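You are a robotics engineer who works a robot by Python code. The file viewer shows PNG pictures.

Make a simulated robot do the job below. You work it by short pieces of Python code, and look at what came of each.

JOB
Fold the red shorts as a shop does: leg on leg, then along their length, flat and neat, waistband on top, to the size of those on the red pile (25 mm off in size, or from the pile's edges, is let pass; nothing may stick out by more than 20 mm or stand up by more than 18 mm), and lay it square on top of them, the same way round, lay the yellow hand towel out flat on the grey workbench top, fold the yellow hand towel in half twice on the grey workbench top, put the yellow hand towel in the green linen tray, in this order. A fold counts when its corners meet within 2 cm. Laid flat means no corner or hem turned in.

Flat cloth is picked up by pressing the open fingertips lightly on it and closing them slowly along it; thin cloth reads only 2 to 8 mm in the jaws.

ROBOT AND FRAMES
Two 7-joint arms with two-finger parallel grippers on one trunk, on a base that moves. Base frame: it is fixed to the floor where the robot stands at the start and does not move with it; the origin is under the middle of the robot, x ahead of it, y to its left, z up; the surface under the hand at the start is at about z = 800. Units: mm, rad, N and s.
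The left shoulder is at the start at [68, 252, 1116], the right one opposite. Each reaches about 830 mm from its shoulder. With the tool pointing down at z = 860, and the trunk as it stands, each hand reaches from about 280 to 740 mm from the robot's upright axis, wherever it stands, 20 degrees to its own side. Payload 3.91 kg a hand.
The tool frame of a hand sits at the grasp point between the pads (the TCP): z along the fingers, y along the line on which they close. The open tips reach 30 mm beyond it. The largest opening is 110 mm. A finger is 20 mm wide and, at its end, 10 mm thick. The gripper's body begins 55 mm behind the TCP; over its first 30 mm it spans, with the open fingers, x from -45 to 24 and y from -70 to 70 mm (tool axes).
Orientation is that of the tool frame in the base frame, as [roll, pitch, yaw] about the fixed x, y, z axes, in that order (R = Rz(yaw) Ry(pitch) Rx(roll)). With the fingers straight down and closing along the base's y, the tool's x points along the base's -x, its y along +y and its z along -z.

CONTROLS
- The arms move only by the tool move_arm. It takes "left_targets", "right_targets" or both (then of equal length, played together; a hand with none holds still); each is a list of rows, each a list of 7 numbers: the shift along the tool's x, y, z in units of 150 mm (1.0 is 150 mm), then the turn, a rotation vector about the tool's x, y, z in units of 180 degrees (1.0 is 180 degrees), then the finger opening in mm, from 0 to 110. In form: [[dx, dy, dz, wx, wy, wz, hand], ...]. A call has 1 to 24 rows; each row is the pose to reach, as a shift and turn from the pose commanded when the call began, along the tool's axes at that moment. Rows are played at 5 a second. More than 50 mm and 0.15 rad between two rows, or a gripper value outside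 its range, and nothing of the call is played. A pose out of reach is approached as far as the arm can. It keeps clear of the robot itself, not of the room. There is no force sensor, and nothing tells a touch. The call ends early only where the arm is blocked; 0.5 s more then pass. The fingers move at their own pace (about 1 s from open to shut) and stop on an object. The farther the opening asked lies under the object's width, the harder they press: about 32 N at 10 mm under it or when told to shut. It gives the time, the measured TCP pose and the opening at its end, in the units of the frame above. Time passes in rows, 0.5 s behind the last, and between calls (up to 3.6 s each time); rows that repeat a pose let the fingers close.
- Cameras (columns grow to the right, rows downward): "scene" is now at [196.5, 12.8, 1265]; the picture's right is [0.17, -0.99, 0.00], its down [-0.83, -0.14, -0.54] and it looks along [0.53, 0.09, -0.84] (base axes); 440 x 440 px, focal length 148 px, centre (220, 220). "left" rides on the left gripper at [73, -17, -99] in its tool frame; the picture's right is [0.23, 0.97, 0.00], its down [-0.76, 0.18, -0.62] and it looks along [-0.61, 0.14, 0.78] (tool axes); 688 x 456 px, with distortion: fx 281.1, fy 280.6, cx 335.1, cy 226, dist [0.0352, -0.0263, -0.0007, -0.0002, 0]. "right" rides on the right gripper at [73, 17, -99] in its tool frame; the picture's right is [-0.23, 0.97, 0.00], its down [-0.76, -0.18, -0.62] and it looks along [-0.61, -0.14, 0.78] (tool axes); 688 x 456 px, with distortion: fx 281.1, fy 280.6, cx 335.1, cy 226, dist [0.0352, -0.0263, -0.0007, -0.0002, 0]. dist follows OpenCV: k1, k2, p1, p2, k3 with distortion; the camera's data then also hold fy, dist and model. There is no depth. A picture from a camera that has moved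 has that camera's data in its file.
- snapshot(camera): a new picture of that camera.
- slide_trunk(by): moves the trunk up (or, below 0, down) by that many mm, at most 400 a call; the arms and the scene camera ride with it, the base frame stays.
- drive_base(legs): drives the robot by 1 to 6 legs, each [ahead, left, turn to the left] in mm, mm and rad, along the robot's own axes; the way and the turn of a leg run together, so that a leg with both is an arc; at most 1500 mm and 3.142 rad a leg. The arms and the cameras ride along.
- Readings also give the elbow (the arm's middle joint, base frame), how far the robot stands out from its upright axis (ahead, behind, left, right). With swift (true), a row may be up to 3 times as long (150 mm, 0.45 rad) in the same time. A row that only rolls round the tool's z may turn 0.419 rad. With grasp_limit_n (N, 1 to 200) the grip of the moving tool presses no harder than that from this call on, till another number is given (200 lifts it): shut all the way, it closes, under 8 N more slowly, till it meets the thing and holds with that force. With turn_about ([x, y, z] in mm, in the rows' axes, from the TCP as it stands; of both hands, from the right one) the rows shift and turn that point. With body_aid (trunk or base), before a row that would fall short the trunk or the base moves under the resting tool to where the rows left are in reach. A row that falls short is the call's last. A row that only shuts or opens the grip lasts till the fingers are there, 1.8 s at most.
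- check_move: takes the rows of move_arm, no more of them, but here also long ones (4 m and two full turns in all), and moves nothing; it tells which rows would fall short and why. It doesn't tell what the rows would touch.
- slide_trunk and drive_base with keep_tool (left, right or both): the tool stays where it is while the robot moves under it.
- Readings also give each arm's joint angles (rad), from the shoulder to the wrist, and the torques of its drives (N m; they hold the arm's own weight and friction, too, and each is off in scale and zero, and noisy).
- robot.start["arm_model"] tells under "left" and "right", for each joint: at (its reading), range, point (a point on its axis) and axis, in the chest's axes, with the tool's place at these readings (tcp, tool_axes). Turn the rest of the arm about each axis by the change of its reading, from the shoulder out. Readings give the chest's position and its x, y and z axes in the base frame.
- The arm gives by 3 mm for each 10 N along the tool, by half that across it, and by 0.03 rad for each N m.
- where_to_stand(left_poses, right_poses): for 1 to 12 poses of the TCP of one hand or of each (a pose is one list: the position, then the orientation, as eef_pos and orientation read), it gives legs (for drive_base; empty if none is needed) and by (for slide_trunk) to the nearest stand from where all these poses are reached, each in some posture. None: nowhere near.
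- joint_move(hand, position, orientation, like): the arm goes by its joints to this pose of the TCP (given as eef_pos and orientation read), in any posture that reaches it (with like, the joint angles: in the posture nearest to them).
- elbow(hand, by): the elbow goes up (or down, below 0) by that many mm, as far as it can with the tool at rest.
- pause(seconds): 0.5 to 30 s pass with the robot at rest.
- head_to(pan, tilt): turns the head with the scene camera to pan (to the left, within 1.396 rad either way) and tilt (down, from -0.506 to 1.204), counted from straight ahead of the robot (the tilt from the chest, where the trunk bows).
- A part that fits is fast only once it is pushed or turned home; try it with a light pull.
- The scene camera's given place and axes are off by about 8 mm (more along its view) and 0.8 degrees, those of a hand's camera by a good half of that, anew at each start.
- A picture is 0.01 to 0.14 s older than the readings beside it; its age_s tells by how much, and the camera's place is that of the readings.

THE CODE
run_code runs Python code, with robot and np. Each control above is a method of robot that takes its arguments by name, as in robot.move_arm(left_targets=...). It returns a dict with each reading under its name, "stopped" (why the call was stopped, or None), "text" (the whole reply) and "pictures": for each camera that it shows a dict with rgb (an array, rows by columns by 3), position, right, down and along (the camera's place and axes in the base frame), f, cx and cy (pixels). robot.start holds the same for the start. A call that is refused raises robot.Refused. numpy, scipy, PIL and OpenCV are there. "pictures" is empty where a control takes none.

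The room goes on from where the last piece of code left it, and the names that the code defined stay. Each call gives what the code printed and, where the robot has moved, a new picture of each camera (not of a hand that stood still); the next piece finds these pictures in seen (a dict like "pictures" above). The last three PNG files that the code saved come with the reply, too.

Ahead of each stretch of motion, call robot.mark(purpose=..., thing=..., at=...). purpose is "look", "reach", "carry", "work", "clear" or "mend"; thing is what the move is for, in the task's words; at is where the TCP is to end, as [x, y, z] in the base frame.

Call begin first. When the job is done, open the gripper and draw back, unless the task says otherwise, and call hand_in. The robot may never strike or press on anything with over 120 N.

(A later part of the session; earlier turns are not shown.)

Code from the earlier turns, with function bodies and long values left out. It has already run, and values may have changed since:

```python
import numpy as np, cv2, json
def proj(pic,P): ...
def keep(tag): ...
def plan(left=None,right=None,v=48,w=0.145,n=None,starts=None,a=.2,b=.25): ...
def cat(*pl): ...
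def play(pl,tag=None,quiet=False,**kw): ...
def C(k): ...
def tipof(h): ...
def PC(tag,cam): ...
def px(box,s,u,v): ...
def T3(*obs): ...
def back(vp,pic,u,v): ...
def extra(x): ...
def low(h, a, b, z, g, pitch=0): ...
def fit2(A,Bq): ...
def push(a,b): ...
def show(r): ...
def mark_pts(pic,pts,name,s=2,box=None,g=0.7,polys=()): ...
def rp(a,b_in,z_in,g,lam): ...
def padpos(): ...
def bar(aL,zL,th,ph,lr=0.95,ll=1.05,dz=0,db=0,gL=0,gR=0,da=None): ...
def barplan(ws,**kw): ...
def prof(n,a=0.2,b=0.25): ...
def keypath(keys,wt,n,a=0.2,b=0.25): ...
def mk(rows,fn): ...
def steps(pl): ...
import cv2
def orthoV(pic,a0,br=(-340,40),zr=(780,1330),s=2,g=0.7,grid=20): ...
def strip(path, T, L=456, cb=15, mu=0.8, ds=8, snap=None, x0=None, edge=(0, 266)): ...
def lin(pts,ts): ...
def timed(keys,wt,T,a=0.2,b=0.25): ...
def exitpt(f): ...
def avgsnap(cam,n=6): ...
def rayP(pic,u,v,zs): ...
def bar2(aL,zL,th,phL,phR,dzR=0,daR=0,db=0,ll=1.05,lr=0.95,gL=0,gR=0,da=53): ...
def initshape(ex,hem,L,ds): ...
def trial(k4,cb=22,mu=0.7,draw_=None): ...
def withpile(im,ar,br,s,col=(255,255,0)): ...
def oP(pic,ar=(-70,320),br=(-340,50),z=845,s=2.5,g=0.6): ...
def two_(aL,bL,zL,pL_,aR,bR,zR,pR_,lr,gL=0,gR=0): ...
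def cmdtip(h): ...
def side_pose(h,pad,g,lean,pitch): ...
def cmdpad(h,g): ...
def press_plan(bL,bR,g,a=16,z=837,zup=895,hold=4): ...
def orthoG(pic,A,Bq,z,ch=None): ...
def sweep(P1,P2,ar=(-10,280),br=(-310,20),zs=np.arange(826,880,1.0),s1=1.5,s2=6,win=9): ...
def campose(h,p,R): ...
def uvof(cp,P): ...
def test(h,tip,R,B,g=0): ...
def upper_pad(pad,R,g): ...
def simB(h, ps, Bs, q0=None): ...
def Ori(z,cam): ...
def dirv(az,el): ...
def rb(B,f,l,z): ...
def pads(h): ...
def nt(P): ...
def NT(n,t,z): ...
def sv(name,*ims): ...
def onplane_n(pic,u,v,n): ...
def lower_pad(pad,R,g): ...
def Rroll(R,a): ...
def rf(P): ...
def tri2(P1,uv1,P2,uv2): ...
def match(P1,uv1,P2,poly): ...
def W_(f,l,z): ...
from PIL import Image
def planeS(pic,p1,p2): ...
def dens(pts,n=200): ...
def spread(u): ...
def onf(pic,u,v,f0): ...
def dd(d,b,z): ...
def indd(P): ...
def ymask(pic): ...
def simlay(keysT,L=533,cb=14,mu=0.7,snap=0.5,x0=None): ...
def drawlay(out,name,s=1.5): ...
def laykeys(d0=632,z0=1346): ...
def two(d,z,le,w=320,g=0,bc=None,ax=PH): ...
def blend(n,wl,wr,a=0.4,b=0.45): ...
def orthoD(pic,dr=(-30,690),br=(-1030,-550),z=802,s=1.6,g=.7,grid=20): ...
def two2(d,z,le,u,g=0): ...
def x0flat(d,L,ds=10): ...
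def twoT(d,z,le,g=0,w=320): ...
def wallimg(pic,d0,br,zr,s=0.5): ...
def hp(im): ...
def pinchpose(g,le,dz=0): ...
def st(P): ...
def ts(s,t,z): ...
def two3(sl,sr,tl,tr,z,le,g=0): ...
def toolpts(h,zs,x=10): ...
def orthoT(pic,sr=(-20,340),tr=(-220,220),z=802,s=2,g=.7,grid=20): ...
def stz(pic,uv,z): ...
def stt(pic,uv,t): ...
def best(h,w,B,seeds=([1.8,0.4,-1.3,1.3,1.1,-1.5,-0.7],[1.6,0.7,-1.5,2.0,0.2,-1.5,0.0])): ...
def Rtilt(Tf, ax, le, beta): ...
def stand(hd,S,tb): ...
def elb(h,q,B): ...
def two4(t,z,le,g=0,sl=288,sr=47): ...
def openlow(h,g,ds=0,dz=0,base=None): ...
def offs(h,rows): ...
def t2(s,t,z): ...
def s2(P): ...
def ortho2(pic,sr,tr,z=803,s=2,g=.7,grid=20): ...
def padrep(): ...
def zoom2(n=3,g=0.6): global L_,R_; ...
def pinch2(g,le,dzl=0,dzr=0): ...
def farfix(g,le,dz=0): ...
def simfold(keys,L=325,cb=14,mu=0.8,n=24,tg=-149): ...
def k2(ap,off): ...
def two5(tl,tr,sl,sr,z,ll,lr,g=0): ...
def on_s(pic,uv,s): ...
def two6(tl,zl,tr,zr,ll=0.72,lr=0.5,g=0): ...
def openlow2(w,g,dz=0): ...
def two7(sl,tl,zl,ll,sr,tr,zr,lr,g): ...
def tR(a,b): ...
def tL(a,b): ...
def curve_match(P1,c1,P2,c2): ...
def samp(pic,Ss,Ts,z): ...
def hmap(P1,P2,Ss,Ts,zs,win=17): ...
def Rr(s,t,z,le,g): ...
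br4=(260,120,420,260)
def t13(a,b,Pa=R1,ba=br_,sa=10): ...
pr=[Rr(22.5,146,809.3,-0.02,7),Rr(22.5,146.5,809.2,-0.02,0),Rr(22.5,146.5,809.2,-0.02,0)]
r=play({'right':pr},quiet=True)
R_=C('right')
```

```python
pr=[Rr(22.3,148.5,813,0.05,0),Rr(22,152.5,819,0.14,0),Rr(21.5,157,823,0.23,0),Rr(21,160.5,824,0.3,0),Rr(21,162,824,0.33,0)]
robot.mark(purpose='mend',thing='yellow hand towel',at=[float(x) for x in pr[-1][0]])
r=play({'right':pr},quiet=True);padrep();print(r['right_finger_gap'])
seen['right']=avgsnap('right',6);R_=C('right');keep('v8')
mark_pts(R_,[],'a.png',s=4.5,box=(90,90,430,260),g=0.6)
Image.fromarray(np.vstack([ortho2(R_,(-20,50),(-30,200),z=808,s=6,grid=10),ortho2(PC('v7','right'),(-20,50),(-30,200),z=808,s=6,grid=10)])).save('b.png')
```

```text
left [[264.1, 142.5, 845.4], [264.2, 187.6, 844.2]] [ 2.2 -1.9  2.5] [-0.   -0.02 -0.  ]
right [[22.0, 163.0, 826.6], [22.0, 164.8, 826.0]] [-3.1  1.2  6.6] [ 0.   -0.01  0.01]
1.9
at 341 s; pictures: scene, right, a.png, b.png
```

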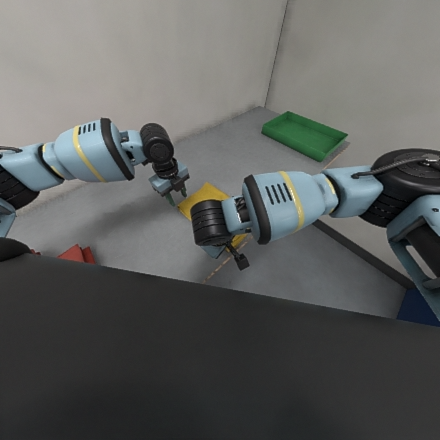

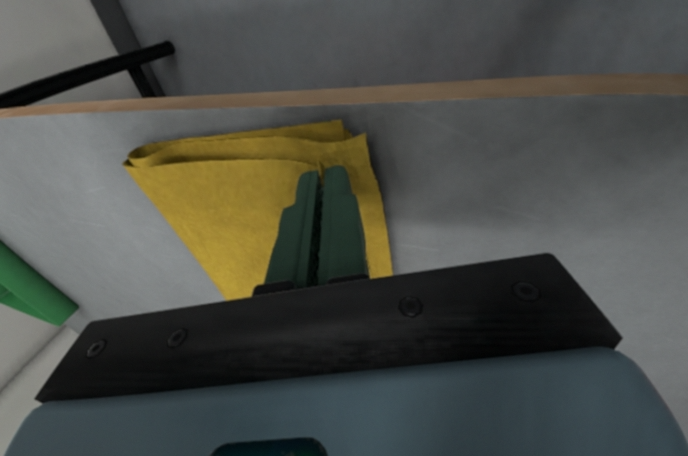

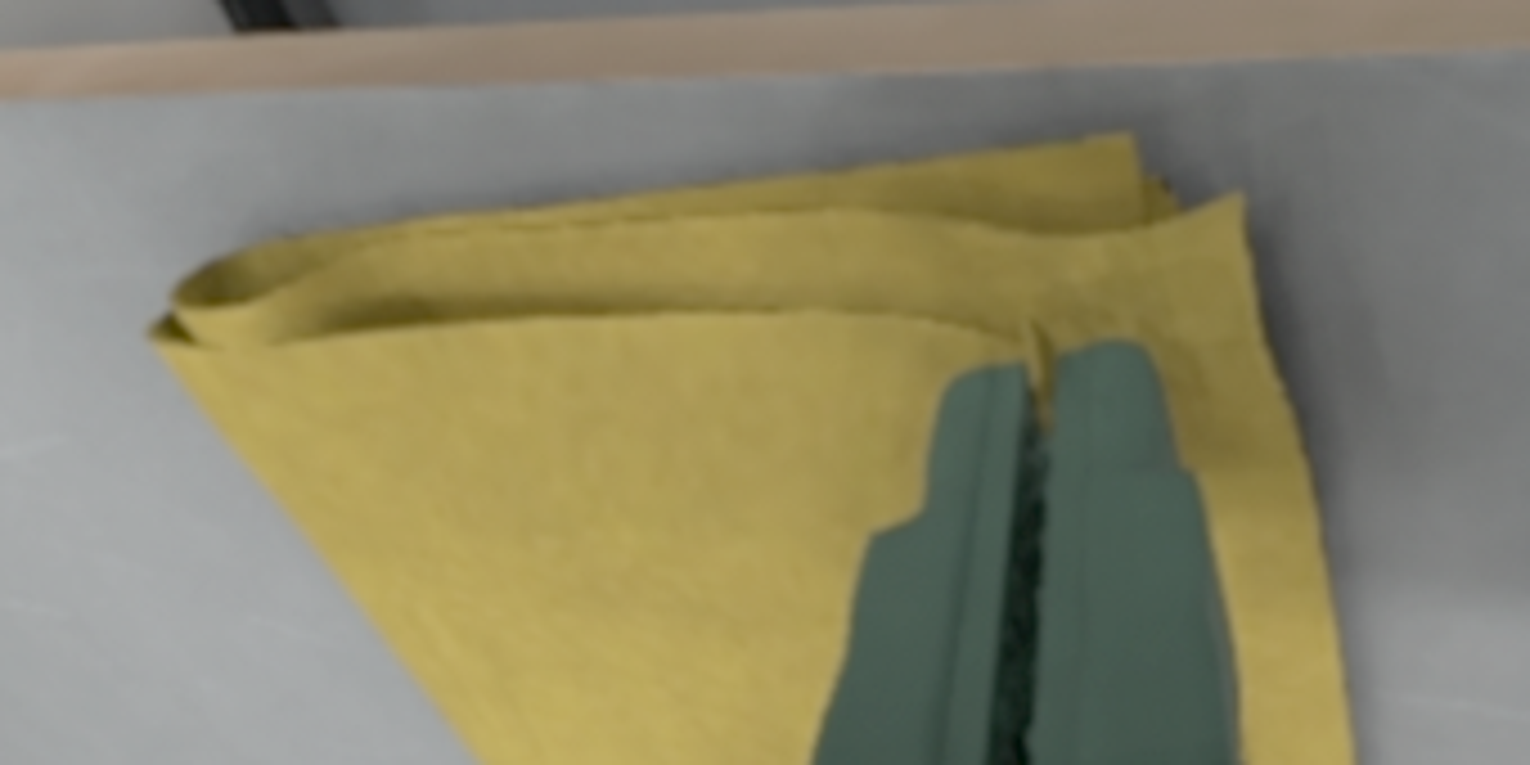

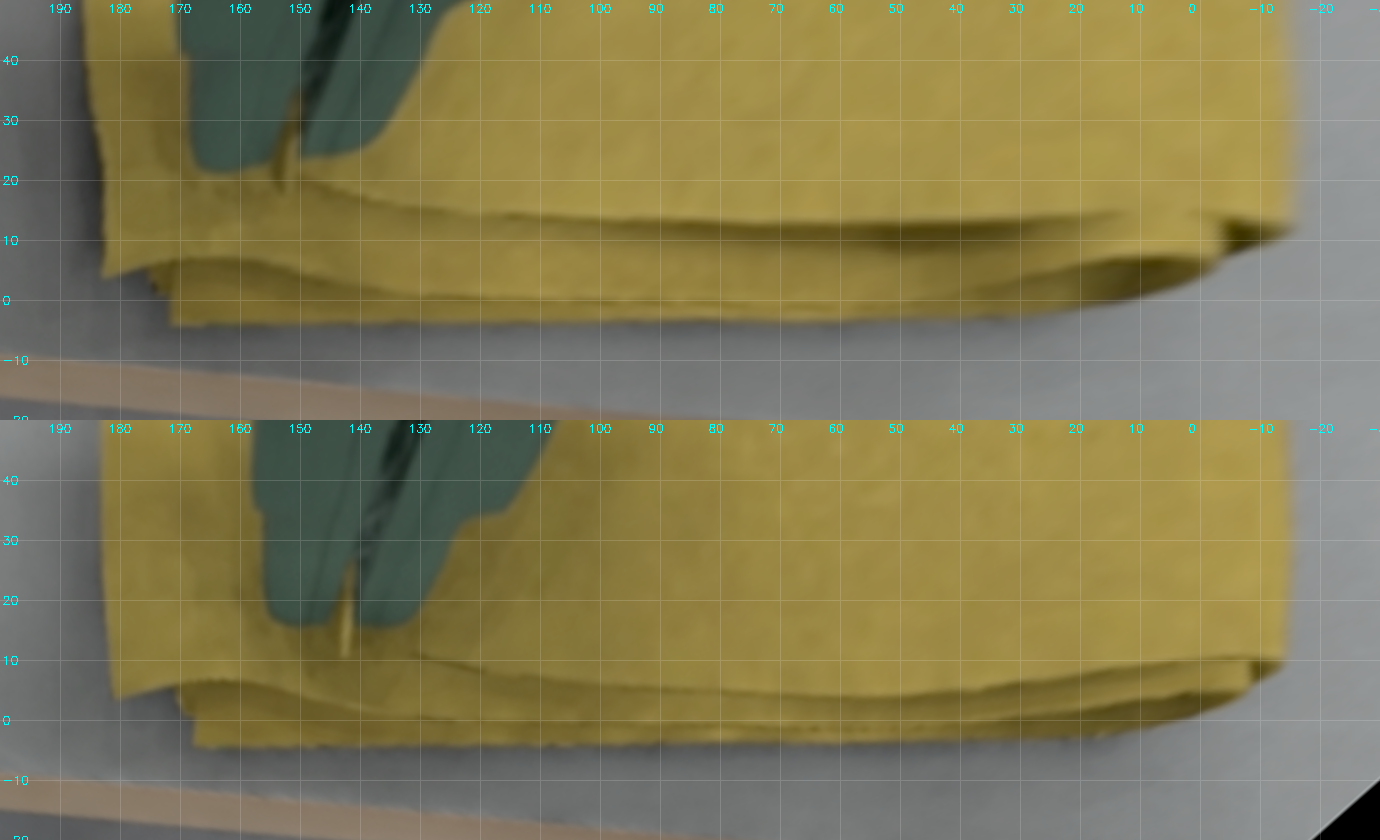

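```python
import inspect
for c in ('scene','left','right'): avgsnap(c,4)
from PIL import Image
for c in ('scene','left','right'):
    im=Image.fromarray(np.uint8(np.clip(seen[c]['rgb'],0,255)));im=im.resize((im.width*2,im.height*2),Image.LANCZOS);im.save(f'/tmp/now_{c}.png')
```

```text
at 341 s; pictures: now_scene.png, now_left.png, now_right.png
```

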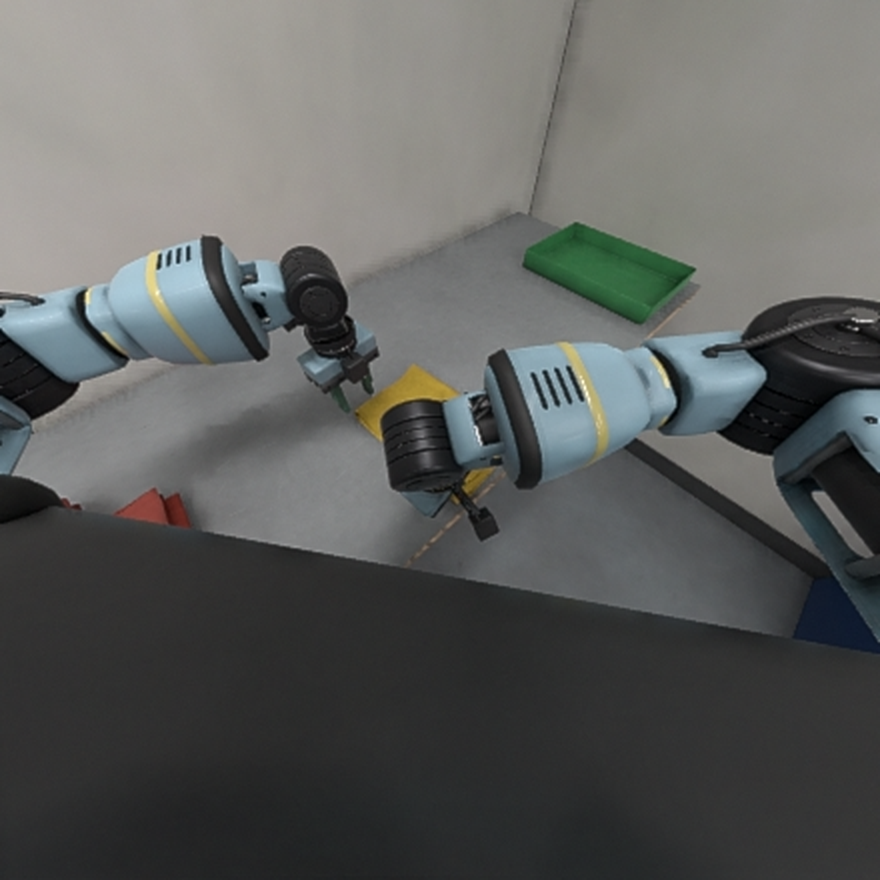

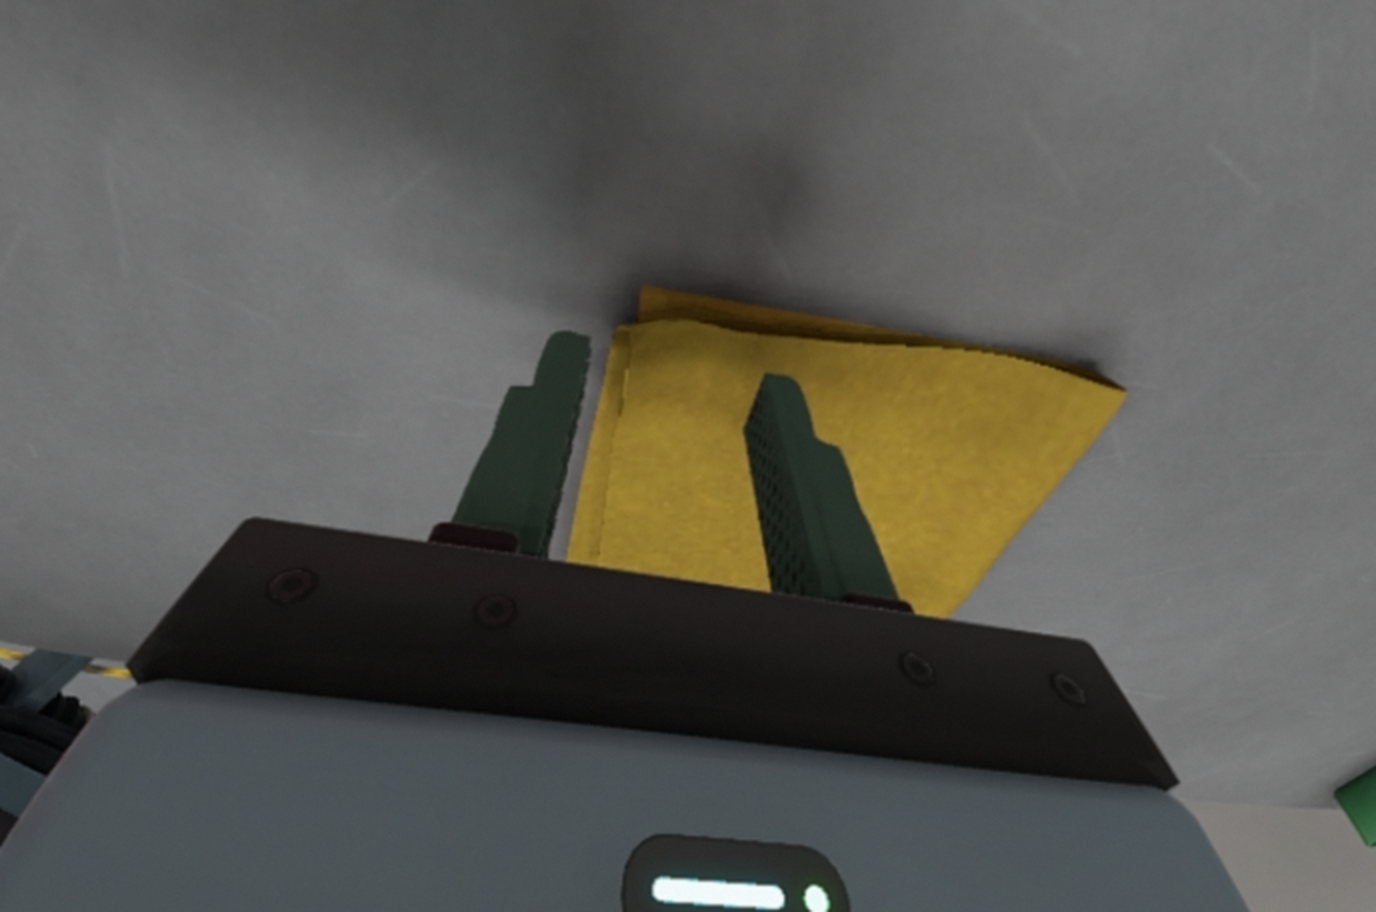

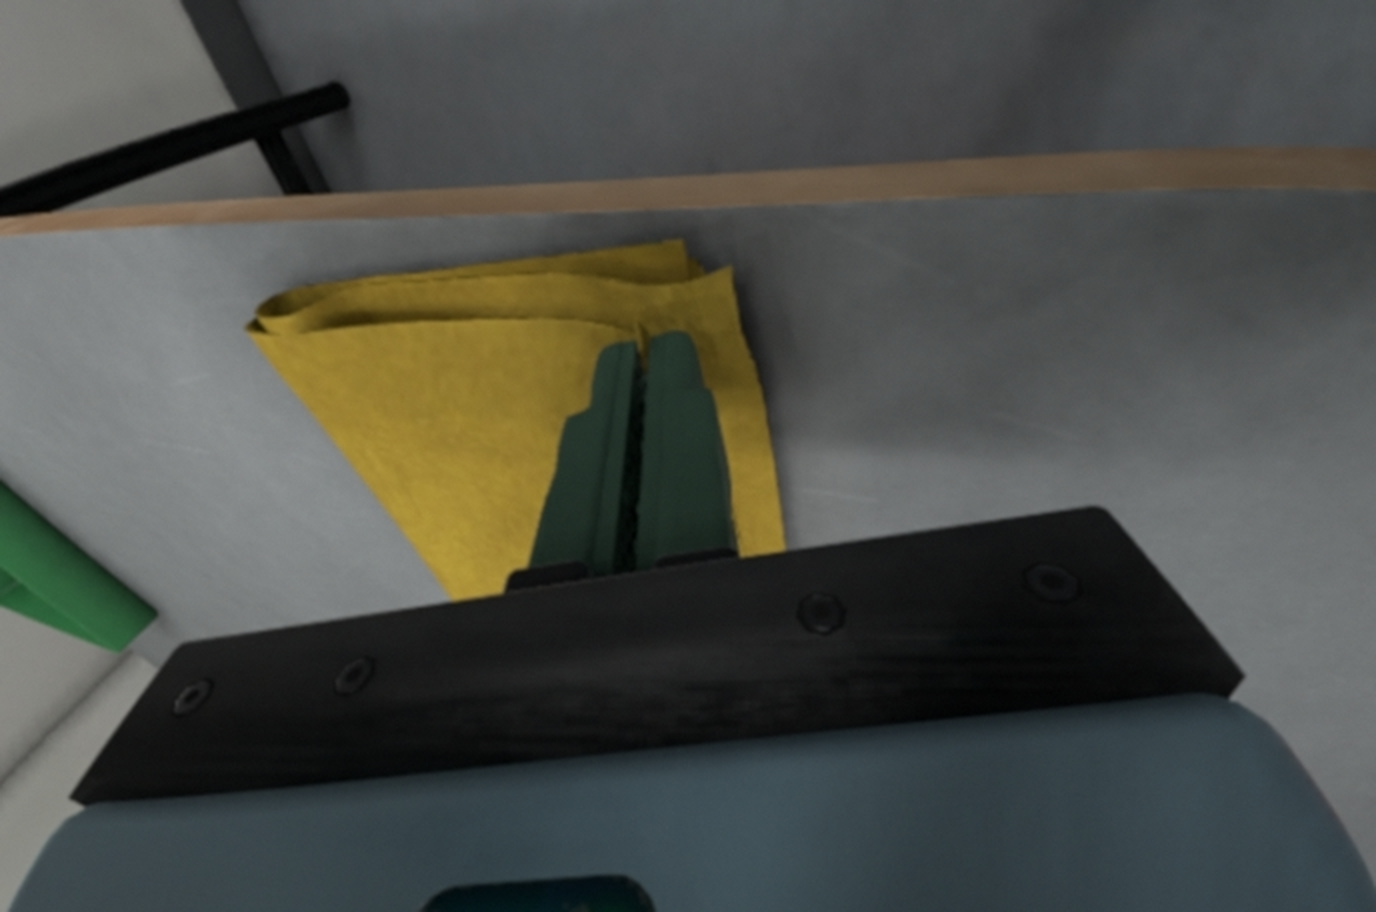

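```python
seen['right']=avgsnap('right',6);R_=C('right');keep('held2')
sv('a.png',mark_pts(R_,[t2(2,172,805),t2(-3.5,170,806),t2(4,182,809),tipof('right')],None,s=8,box=(270,105,410,215),g=0.55))
padrep()
```

```text
left [[264.1, 142.5, 845.4], [264.2, 187.6, 844.2]] [ 2.2 -1.9  2.5] [-0.   -0.02 -0.  ]
right [[22.0, 163.0, 826.6], [22.0, 164.8, 826.0]] [-3.1  1.2  6.6] [ 0.   -0.01  0.01]
at 341 s; pictures: a.png
```

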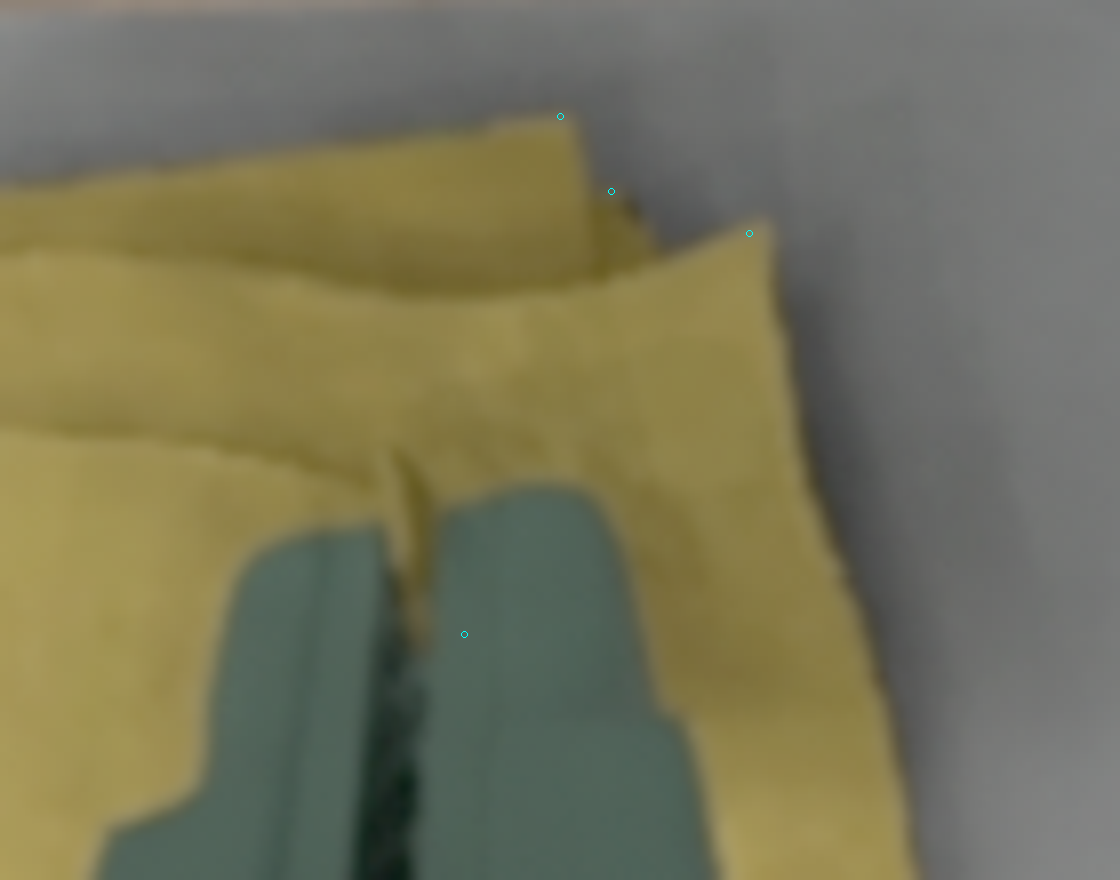

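```python
robot.mark(purpose='mend',thing='top layer of the yellow hand towel',at=[float(x) for x in Rr(21,184,822,0.3,14)[0]])
w1=Rr(21,163,815,0.33,0)
w2=openlow2(w1,14)
print(s2(w2[0]+30*w2[1][:,2]))
w3=Rr(21,168,818.5,0.32,14); w4=Rr(21,184,822,0.3,14)
pl=cat(plan(right=[w1],n=3),{'right':[w2,w2]},plan(right=[w3,w4],n=5,starts={'right':w2}))
steps(pl)
r=play(pl,tag='relB');padrep()
seen['right']=avgsnap('right',6);R_=C('right');keep('relB')
sv('a.png',mark_pts(R_,[t2(2,172,805),t2(-3.5,170,806),t2(4,182,809),tipof('right')],None,s=8,box=(250,105,390,215),g=0.55))
```

```text
[ 21.  157.8 816.8]
right rows 10 max step 6.4 mm 0.008 rad
t 342.9 stopped None
left pos [ 561.  -117.2  874.8] err [-0.1 -0.9 -1.2] gap 45.1 q [1.87, 0.79, -1.5, 1.79, 1.4, -1.52, -1.14]
right pos [ 315.5 -134.3  852.4] err [-1.9  0.   1.7] gap 13.8 q [1.98, 0.02, -1.79, 1.95, 1.24, -1.63, 0.95]
left [[264.1, 142.4, 845.4], [264.2, 187.5, 844.2]] [ 2.  -1.2  3. ] [-0.   -0.02 -0.  ]
right [[19.3, 177.9, 825.7], [19.2, 191.0, 821.7]] [-3.4 -0.6  8. ] [ 0.   -0.    0.01]
at 343 s; pictures: scene, right, a.png
```

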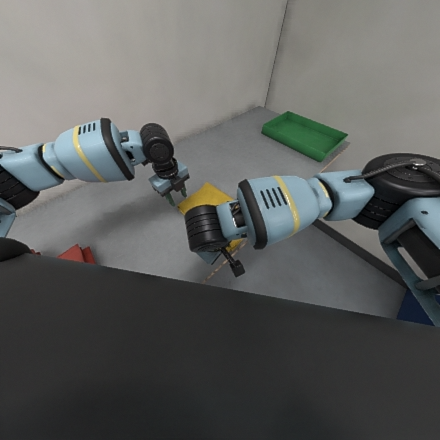

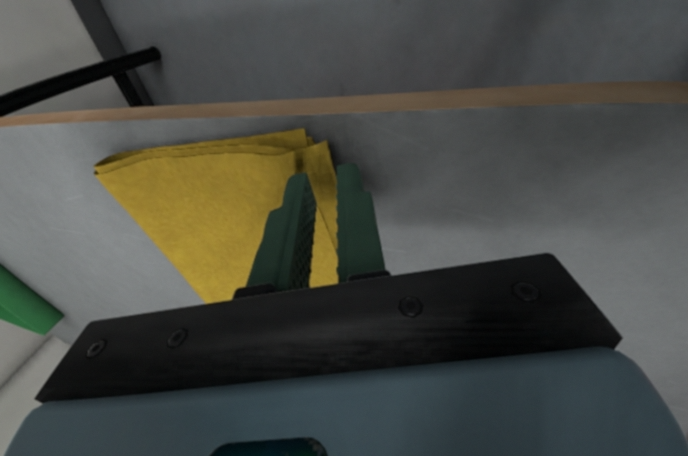

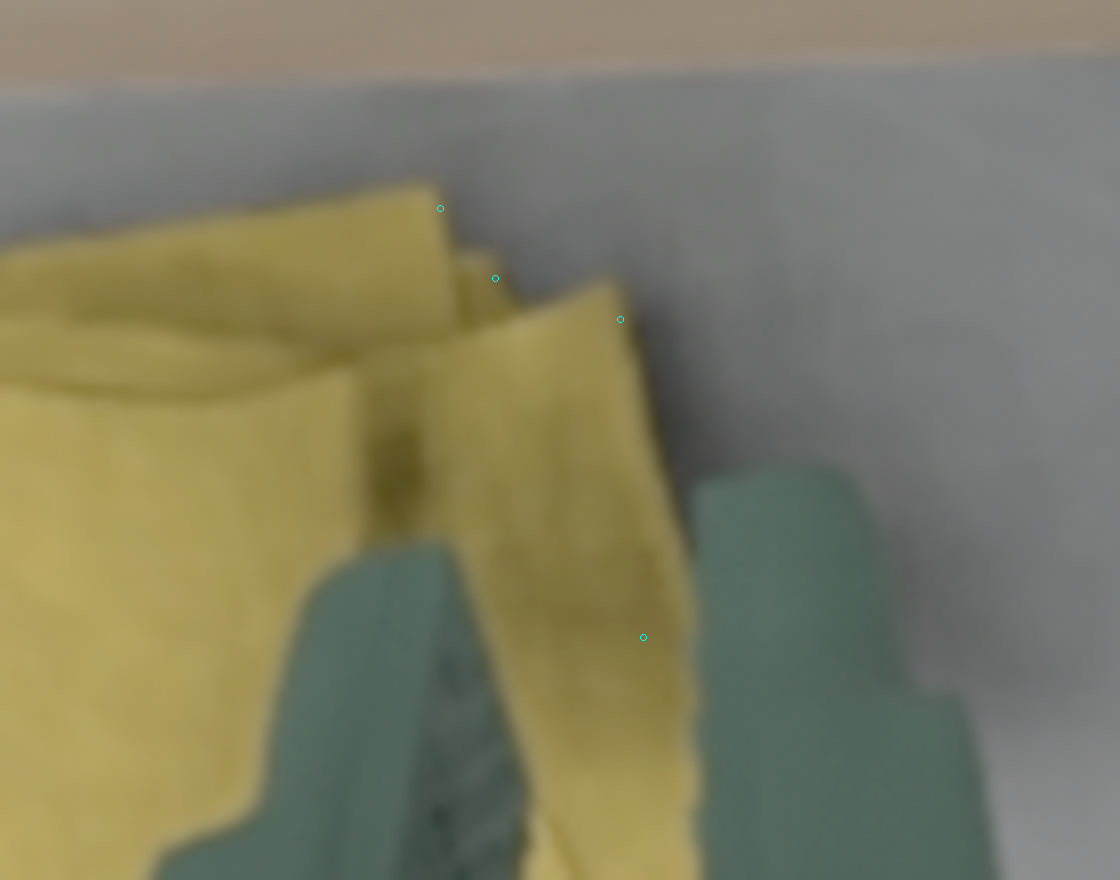

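```python
w=Rr(20,170,846,0.04,46)
robot.mark(purpose='clear',thing='yellow hand towel',at=[float(x) for x in w[0]])
pl=plan(right=[Rr(21,182,836,0.22,20),w],n=5);steps(pl)
r=play(pl,tag='hov3');padrep()
seen['right']=avgsnap('right',6);R_=C('right');keep('hov3')
sv('a.png',mark_pts(R_,[t2(2,172,805),t2(-3.5,170,806),t2(4,182,809),tipof('right')],None,s=8,box=(270,115,410,225),g=0.55))
```

```text
right rows 5 max step 9.4 mm 0.064 rad
t 344.2 stopped None
left pos [ 561.  -117.2  874.8] err [-0.1 -0.9 -1.2] gap 45.1 q [1.87, 0.79, -1.5, 1.79, 1.4, -1.52, -1.14]
right pos [ 320.9 -154.9  877.5] err [0.6 0.9 1.5] gap 46.1 q [1.95, 0.18, -1.65, 1.92, 1.41, -1.54, 0.74]
left [[264.2, 142.4, 845.4], [264.2, 187.5, 844.2]] [ 0.9 -0.4  3.2] [-0.   -0.02  0.  ]
right [[21.0, 147.9, 848.3], [20.7, 194.0, 846.7]] [-3.3 -0.8  5.8] [ 0.01 -0.    0.01]
at 344 s; pictures: scene, right, a.png
```

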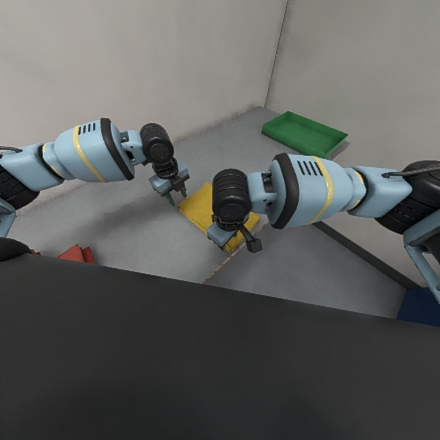

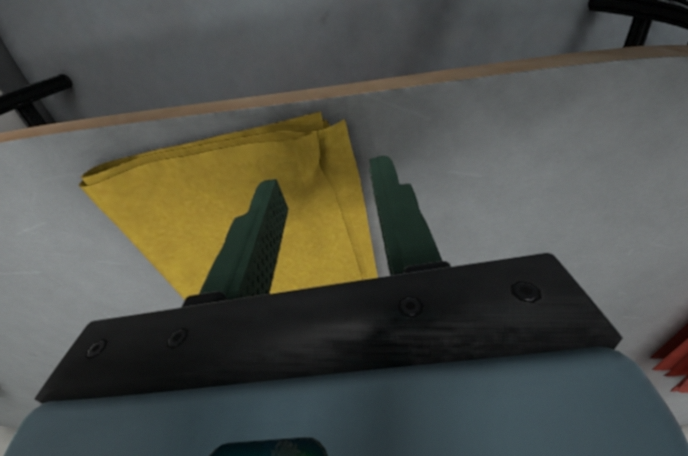

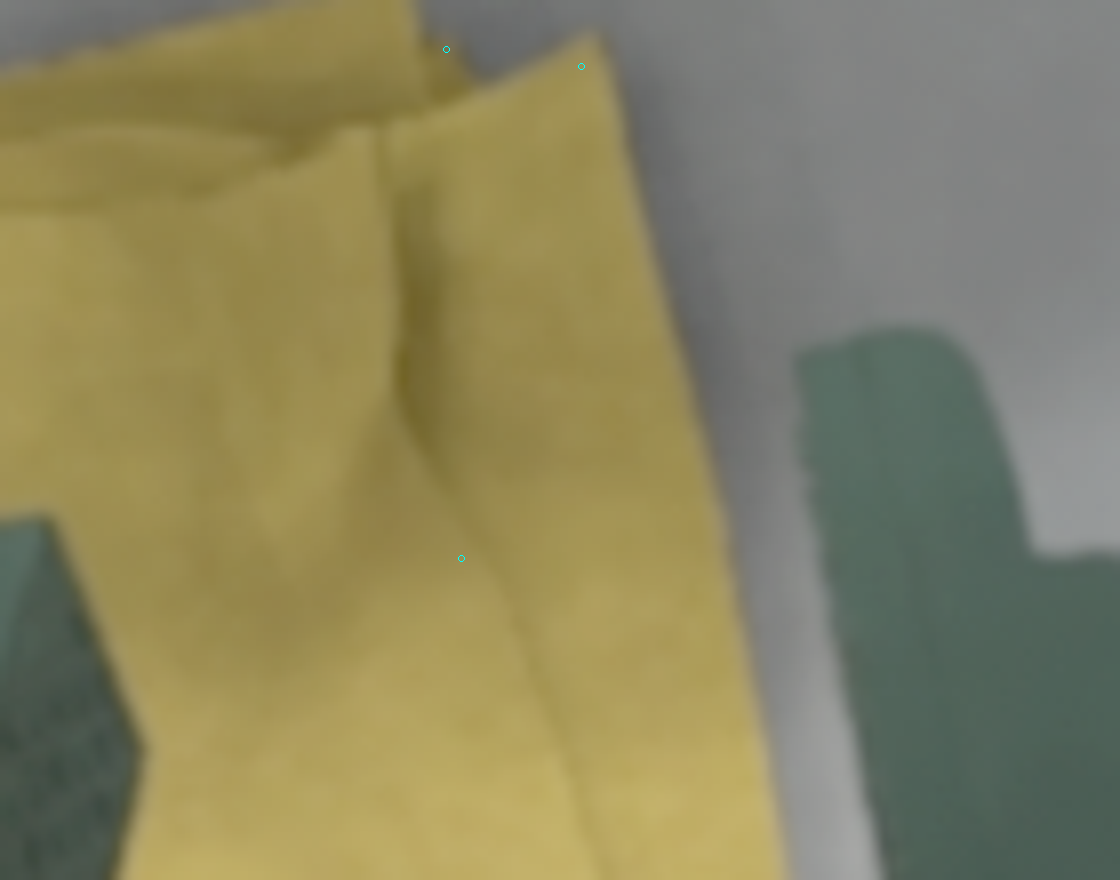

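```python
def enh(pic,box,s=10,lo=None,hi=None):
    a=pic['rgb'].astype(np.float32)[box[1]:box[3],box[0]:box[2]]
    y=a[...,0]*0.6+a[...,1]*0.4
    lo=np.percentile(y,1) if lo is None else lo;hi=np.percentile(y,99.5) if hi is None else hi
    y=np.clip((y-lo)/(hi-lo),0,1)*255
    chroma=np.clip((a[...,0]-a[...,2])/ (a[...,0]+1)*1.5,0,1)
    im=np.stack([y,y,y*(1-0.7*chroma)],-1)
    return cv2.resize(im,None,fx=s,fy=s,interpolation=cv2.INTER_CUBIC).clip(0,255).astype(np.uint8)
P1=PC('relB','right');P2=PC('hov3','right')
b1=(275,120,345,190);b2=(290,105,360,175)
sv('a.png',enh(P1,b1),enh(P2,b2))
print(s2(P1['position']),s2(P2['position']))
```

```text
[-52.9 240.1 940.5] [-52.  196.2 976.5]
at 344 s; pictures: a.png
```

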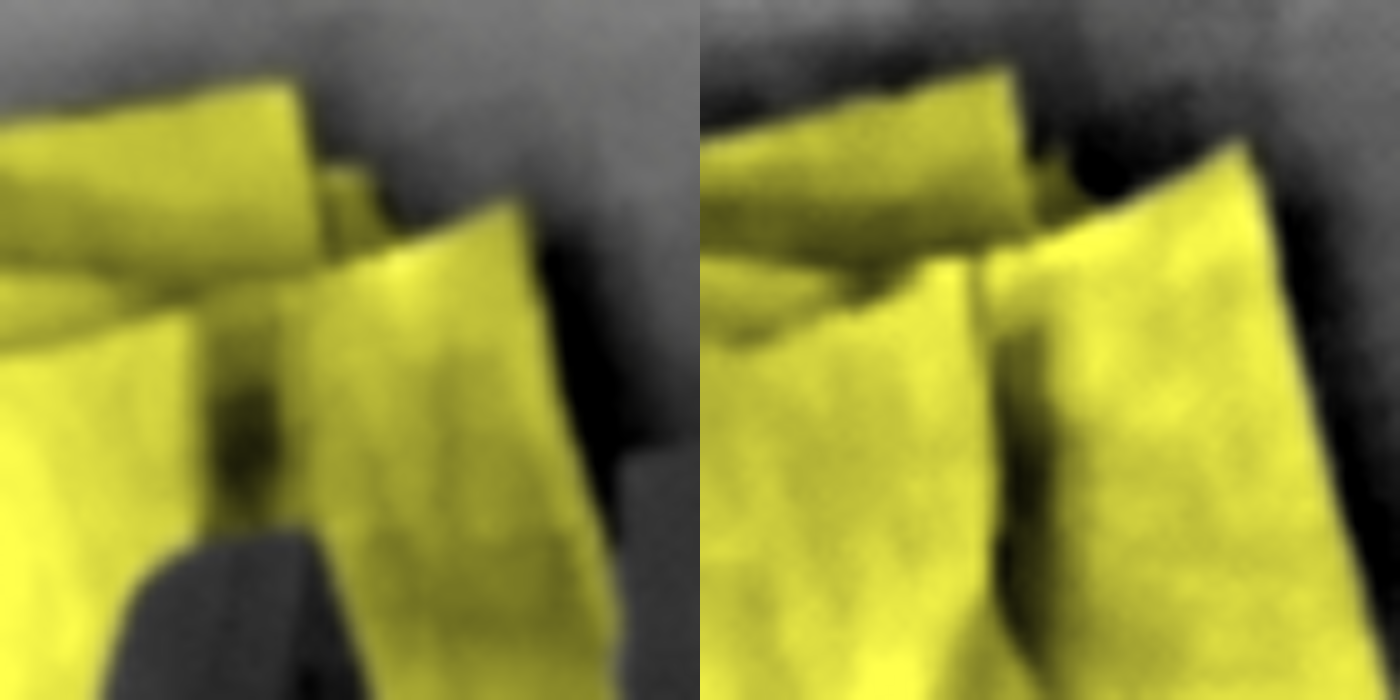

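```python
pp={'D':((295,75),(312,65)),'A':((362,160),(362,150)),'C':((520,195),(548,135)),'B':((198,310),(272,256))}
Q={}
for k,(a,b) in pp.items():
    P,e=tri2(P1,px(b1,10,*a),P2,px(b2,10,*b));Q[k]=P;print(k,s2(P),round(e,1))
import itertools
for a,b in itertools.combinations(Q,2): print(a,b,np.linalg.norm(Q[a]-Q[b]).round(1),np.linalg.norm((Q[a]-Q[b])[:2]).round(1))
sv('b.png',ortho2(P2,(-20,110),(100,210),z=812,s=6,g=.6,grid=10))
seen['left']=avgsnap('left',6);L_=C('left');keep('hov3')
sv('c.png',ortho2(L_,(180,300),(100,210),z=812,s=6,g=.6,grid=10))
```

```text
D [ -5.3 171.  807.2] 1.2
A [  0.6 172.3 805.2] 1.4
C [  0.1 184.  812.4] 0.8
B [  1.3 168.  819.4] 0.4
D A 6.3 6.0
D C 15.0 14.0
D B 14.1 7.2
A C 13.7 11.6
A B 14.9 4.4
C B 17.5 16.0
at 344 s; pictures: b.png, c.png
```

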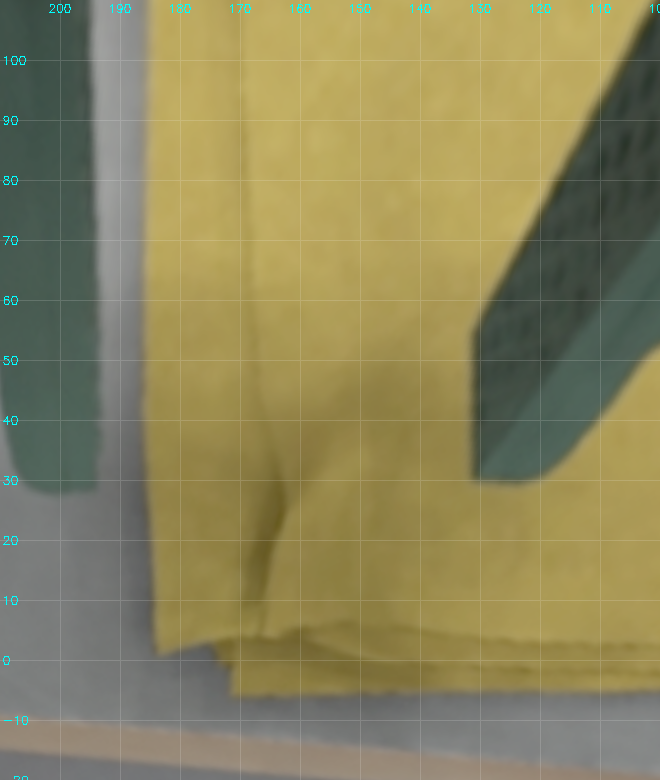

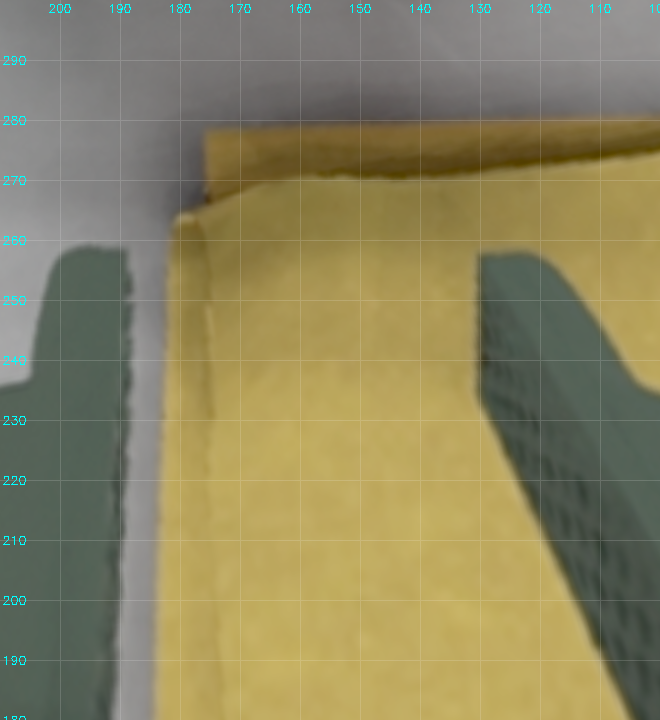

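```python
keys=[(264,165,845,0.02,20,170,846,0.04,46),
      (262,182,836,0.0,16,172,828,0.0,46),
      (260,192,826,0.0,15,181,816,0.0,46),
      (260,194,816,0.0,15,193,811,0.0,46),
      (260,194,806.5,0.0,15,194,805.5,0.0,46)]
rows=keypath(keys,[0,0,0,0,1,1,1,0,0],9)
pl=mk(rows,two7);steps(pl)
robot.mark(purpose='work',thing='yellow hand towel, pat the fold flat',at=[float(x) for x in pl['right'][-1][0]])
r=play(pl,tag='pat');padrep()
zoom2()
```

```text
left rows 9 max step 7.6 mm 0.009 rad
right rows 9 max step 7.7 mm 0.019 rad
t 346.4 stopped None
left pos [551.6 -92.7 836.1] err [-0.7 -2.6 -0.4] gap 45.0 q [1.79, 0.83, -1.53, 1.84, 1.34, -1.47, -1.12]
right pos [ 312.1 -133.7  836.4] err [0.8 0.6 0.9] gap 46.1 q [1.87, 0.16, -1.71, 1.92, 1.34, -1.47, 0.78]
left [[259.3, 168.9, 806.2], [259.3, 213.9, 806.0]] [ 1.4 -2.2  5.4] [-0.   -0.01  0.  ]
right [[15.9, 217.6, 806.5], [16.3, 171.5, 806.3]] [-3.3 -2.   6.7] [ 0.   -0.01  0.01]
at 346 s; pictures: scene, right, left, a.png
```

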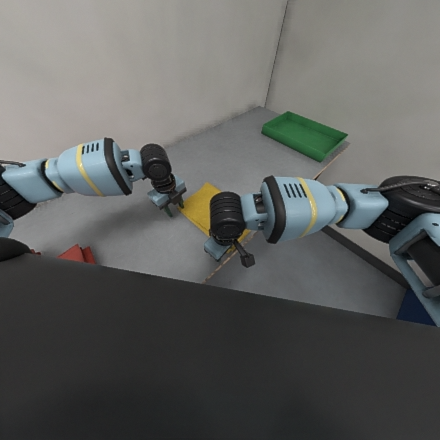

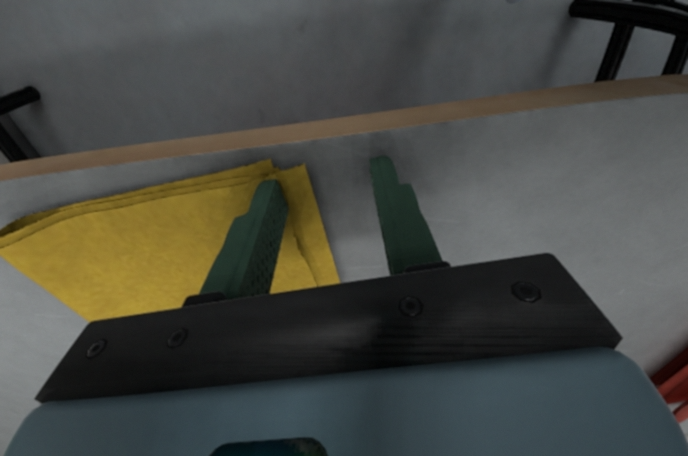

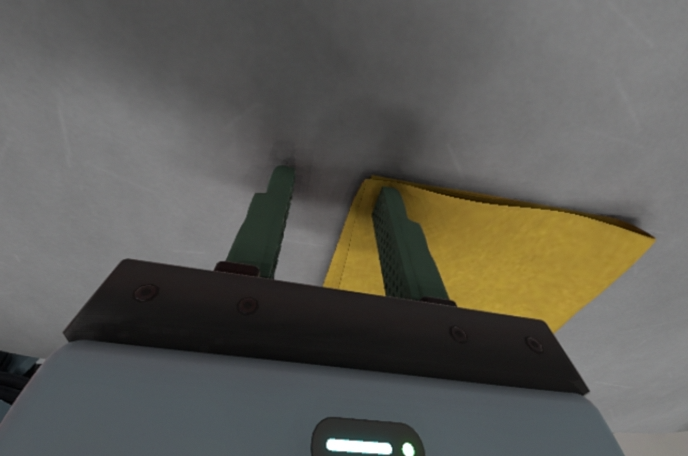

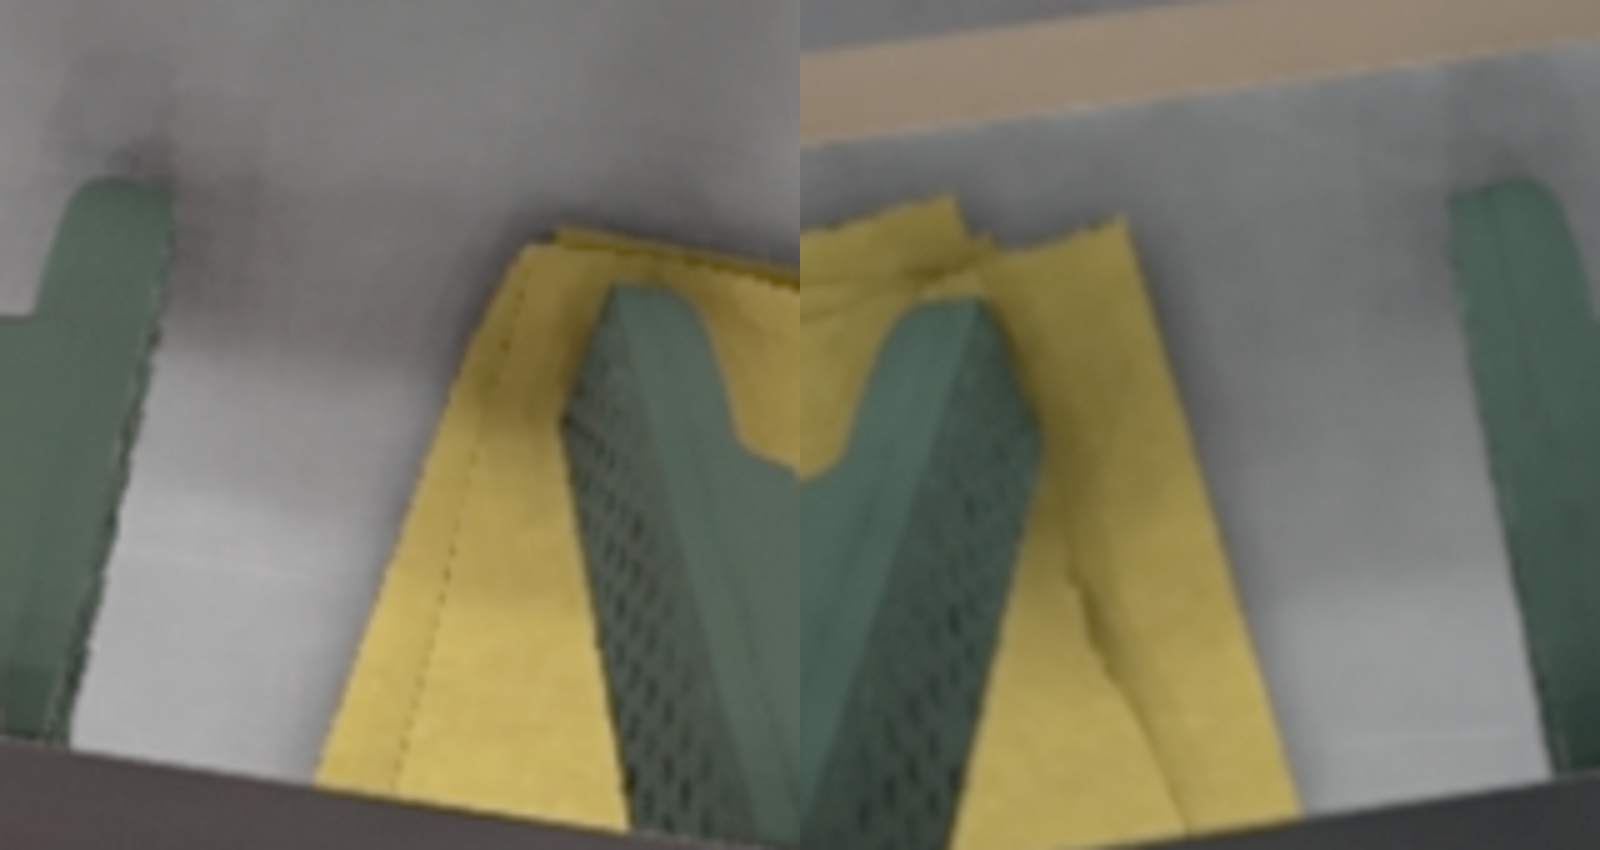

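```python
keys=[(260,194,806.5,0.0,15,194,805.5,0.0,46),
      (260,194,820,0.0,15,194,820,0.0,46),
      (258,184,843,0.02,17,184,843,0.02,50),
      (256,168,856,0.03,20,167,856,0.03,54)]
rows=keypath(keys,[0,0,0,0,1,1,1,0,0],7)
pl=mk(rows,two7);steps(pl)
robot.mark(purpose='clear',thing='yellow hand towel',at=[float(x) for x in pl['right'][-1][0]])
r=play(pl,tag='hov4');padrep()
for c in('right','left','scene'): seen[c]=avgsnap(c,6)
keep('hov4');R_=C('right');L_=C('left')
sv('b.png',ortho2(R_,(-20,110),(100,210),z=812,s=6,g=.6,grid=10),ortho2(L_,(170,300),(100,210),z=812,s=6,g=.6,grid=10))
print(proj(R_,Q['B']))
b3=(295,100,365,170)
sv('a.png',enh(R_,b3))
```

```text
left rows 7 max step 10.8 mm 0.011 rad
right rows 7 max step 10.7 mm 0.011 rad
t 348.4 stopped None
left pos [ 552.3 -114.8  885.1] err [-0.5  0.7 -0.9] gap 53.8 q [1.89, 0.79, -1.5, 1.82, 1.41, -1.53, -1.11]
right pos [ 320.9 -159.1  887.1] err [-0.  -0.   1.1] gap 54.1 q [1.98, 0.19, -1.64, 1.92, 1.45, -1.54, 0.72]
left [[256.3, 141.8, 856.0], [256.1, 195.6, 854.2]] [ 0.9 -2.8  3.7] [ 0.   -0.02  0.  ]
right [[20.3, 140.2, 857.6], [19.9, 194.3, 856.6]] [-2.7  1.5  4.9] [ 0.01 -0.    0.01]
[325.67 121.2 ]
at 348 s; pictures: scene, right, left, b.png, a.png
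```

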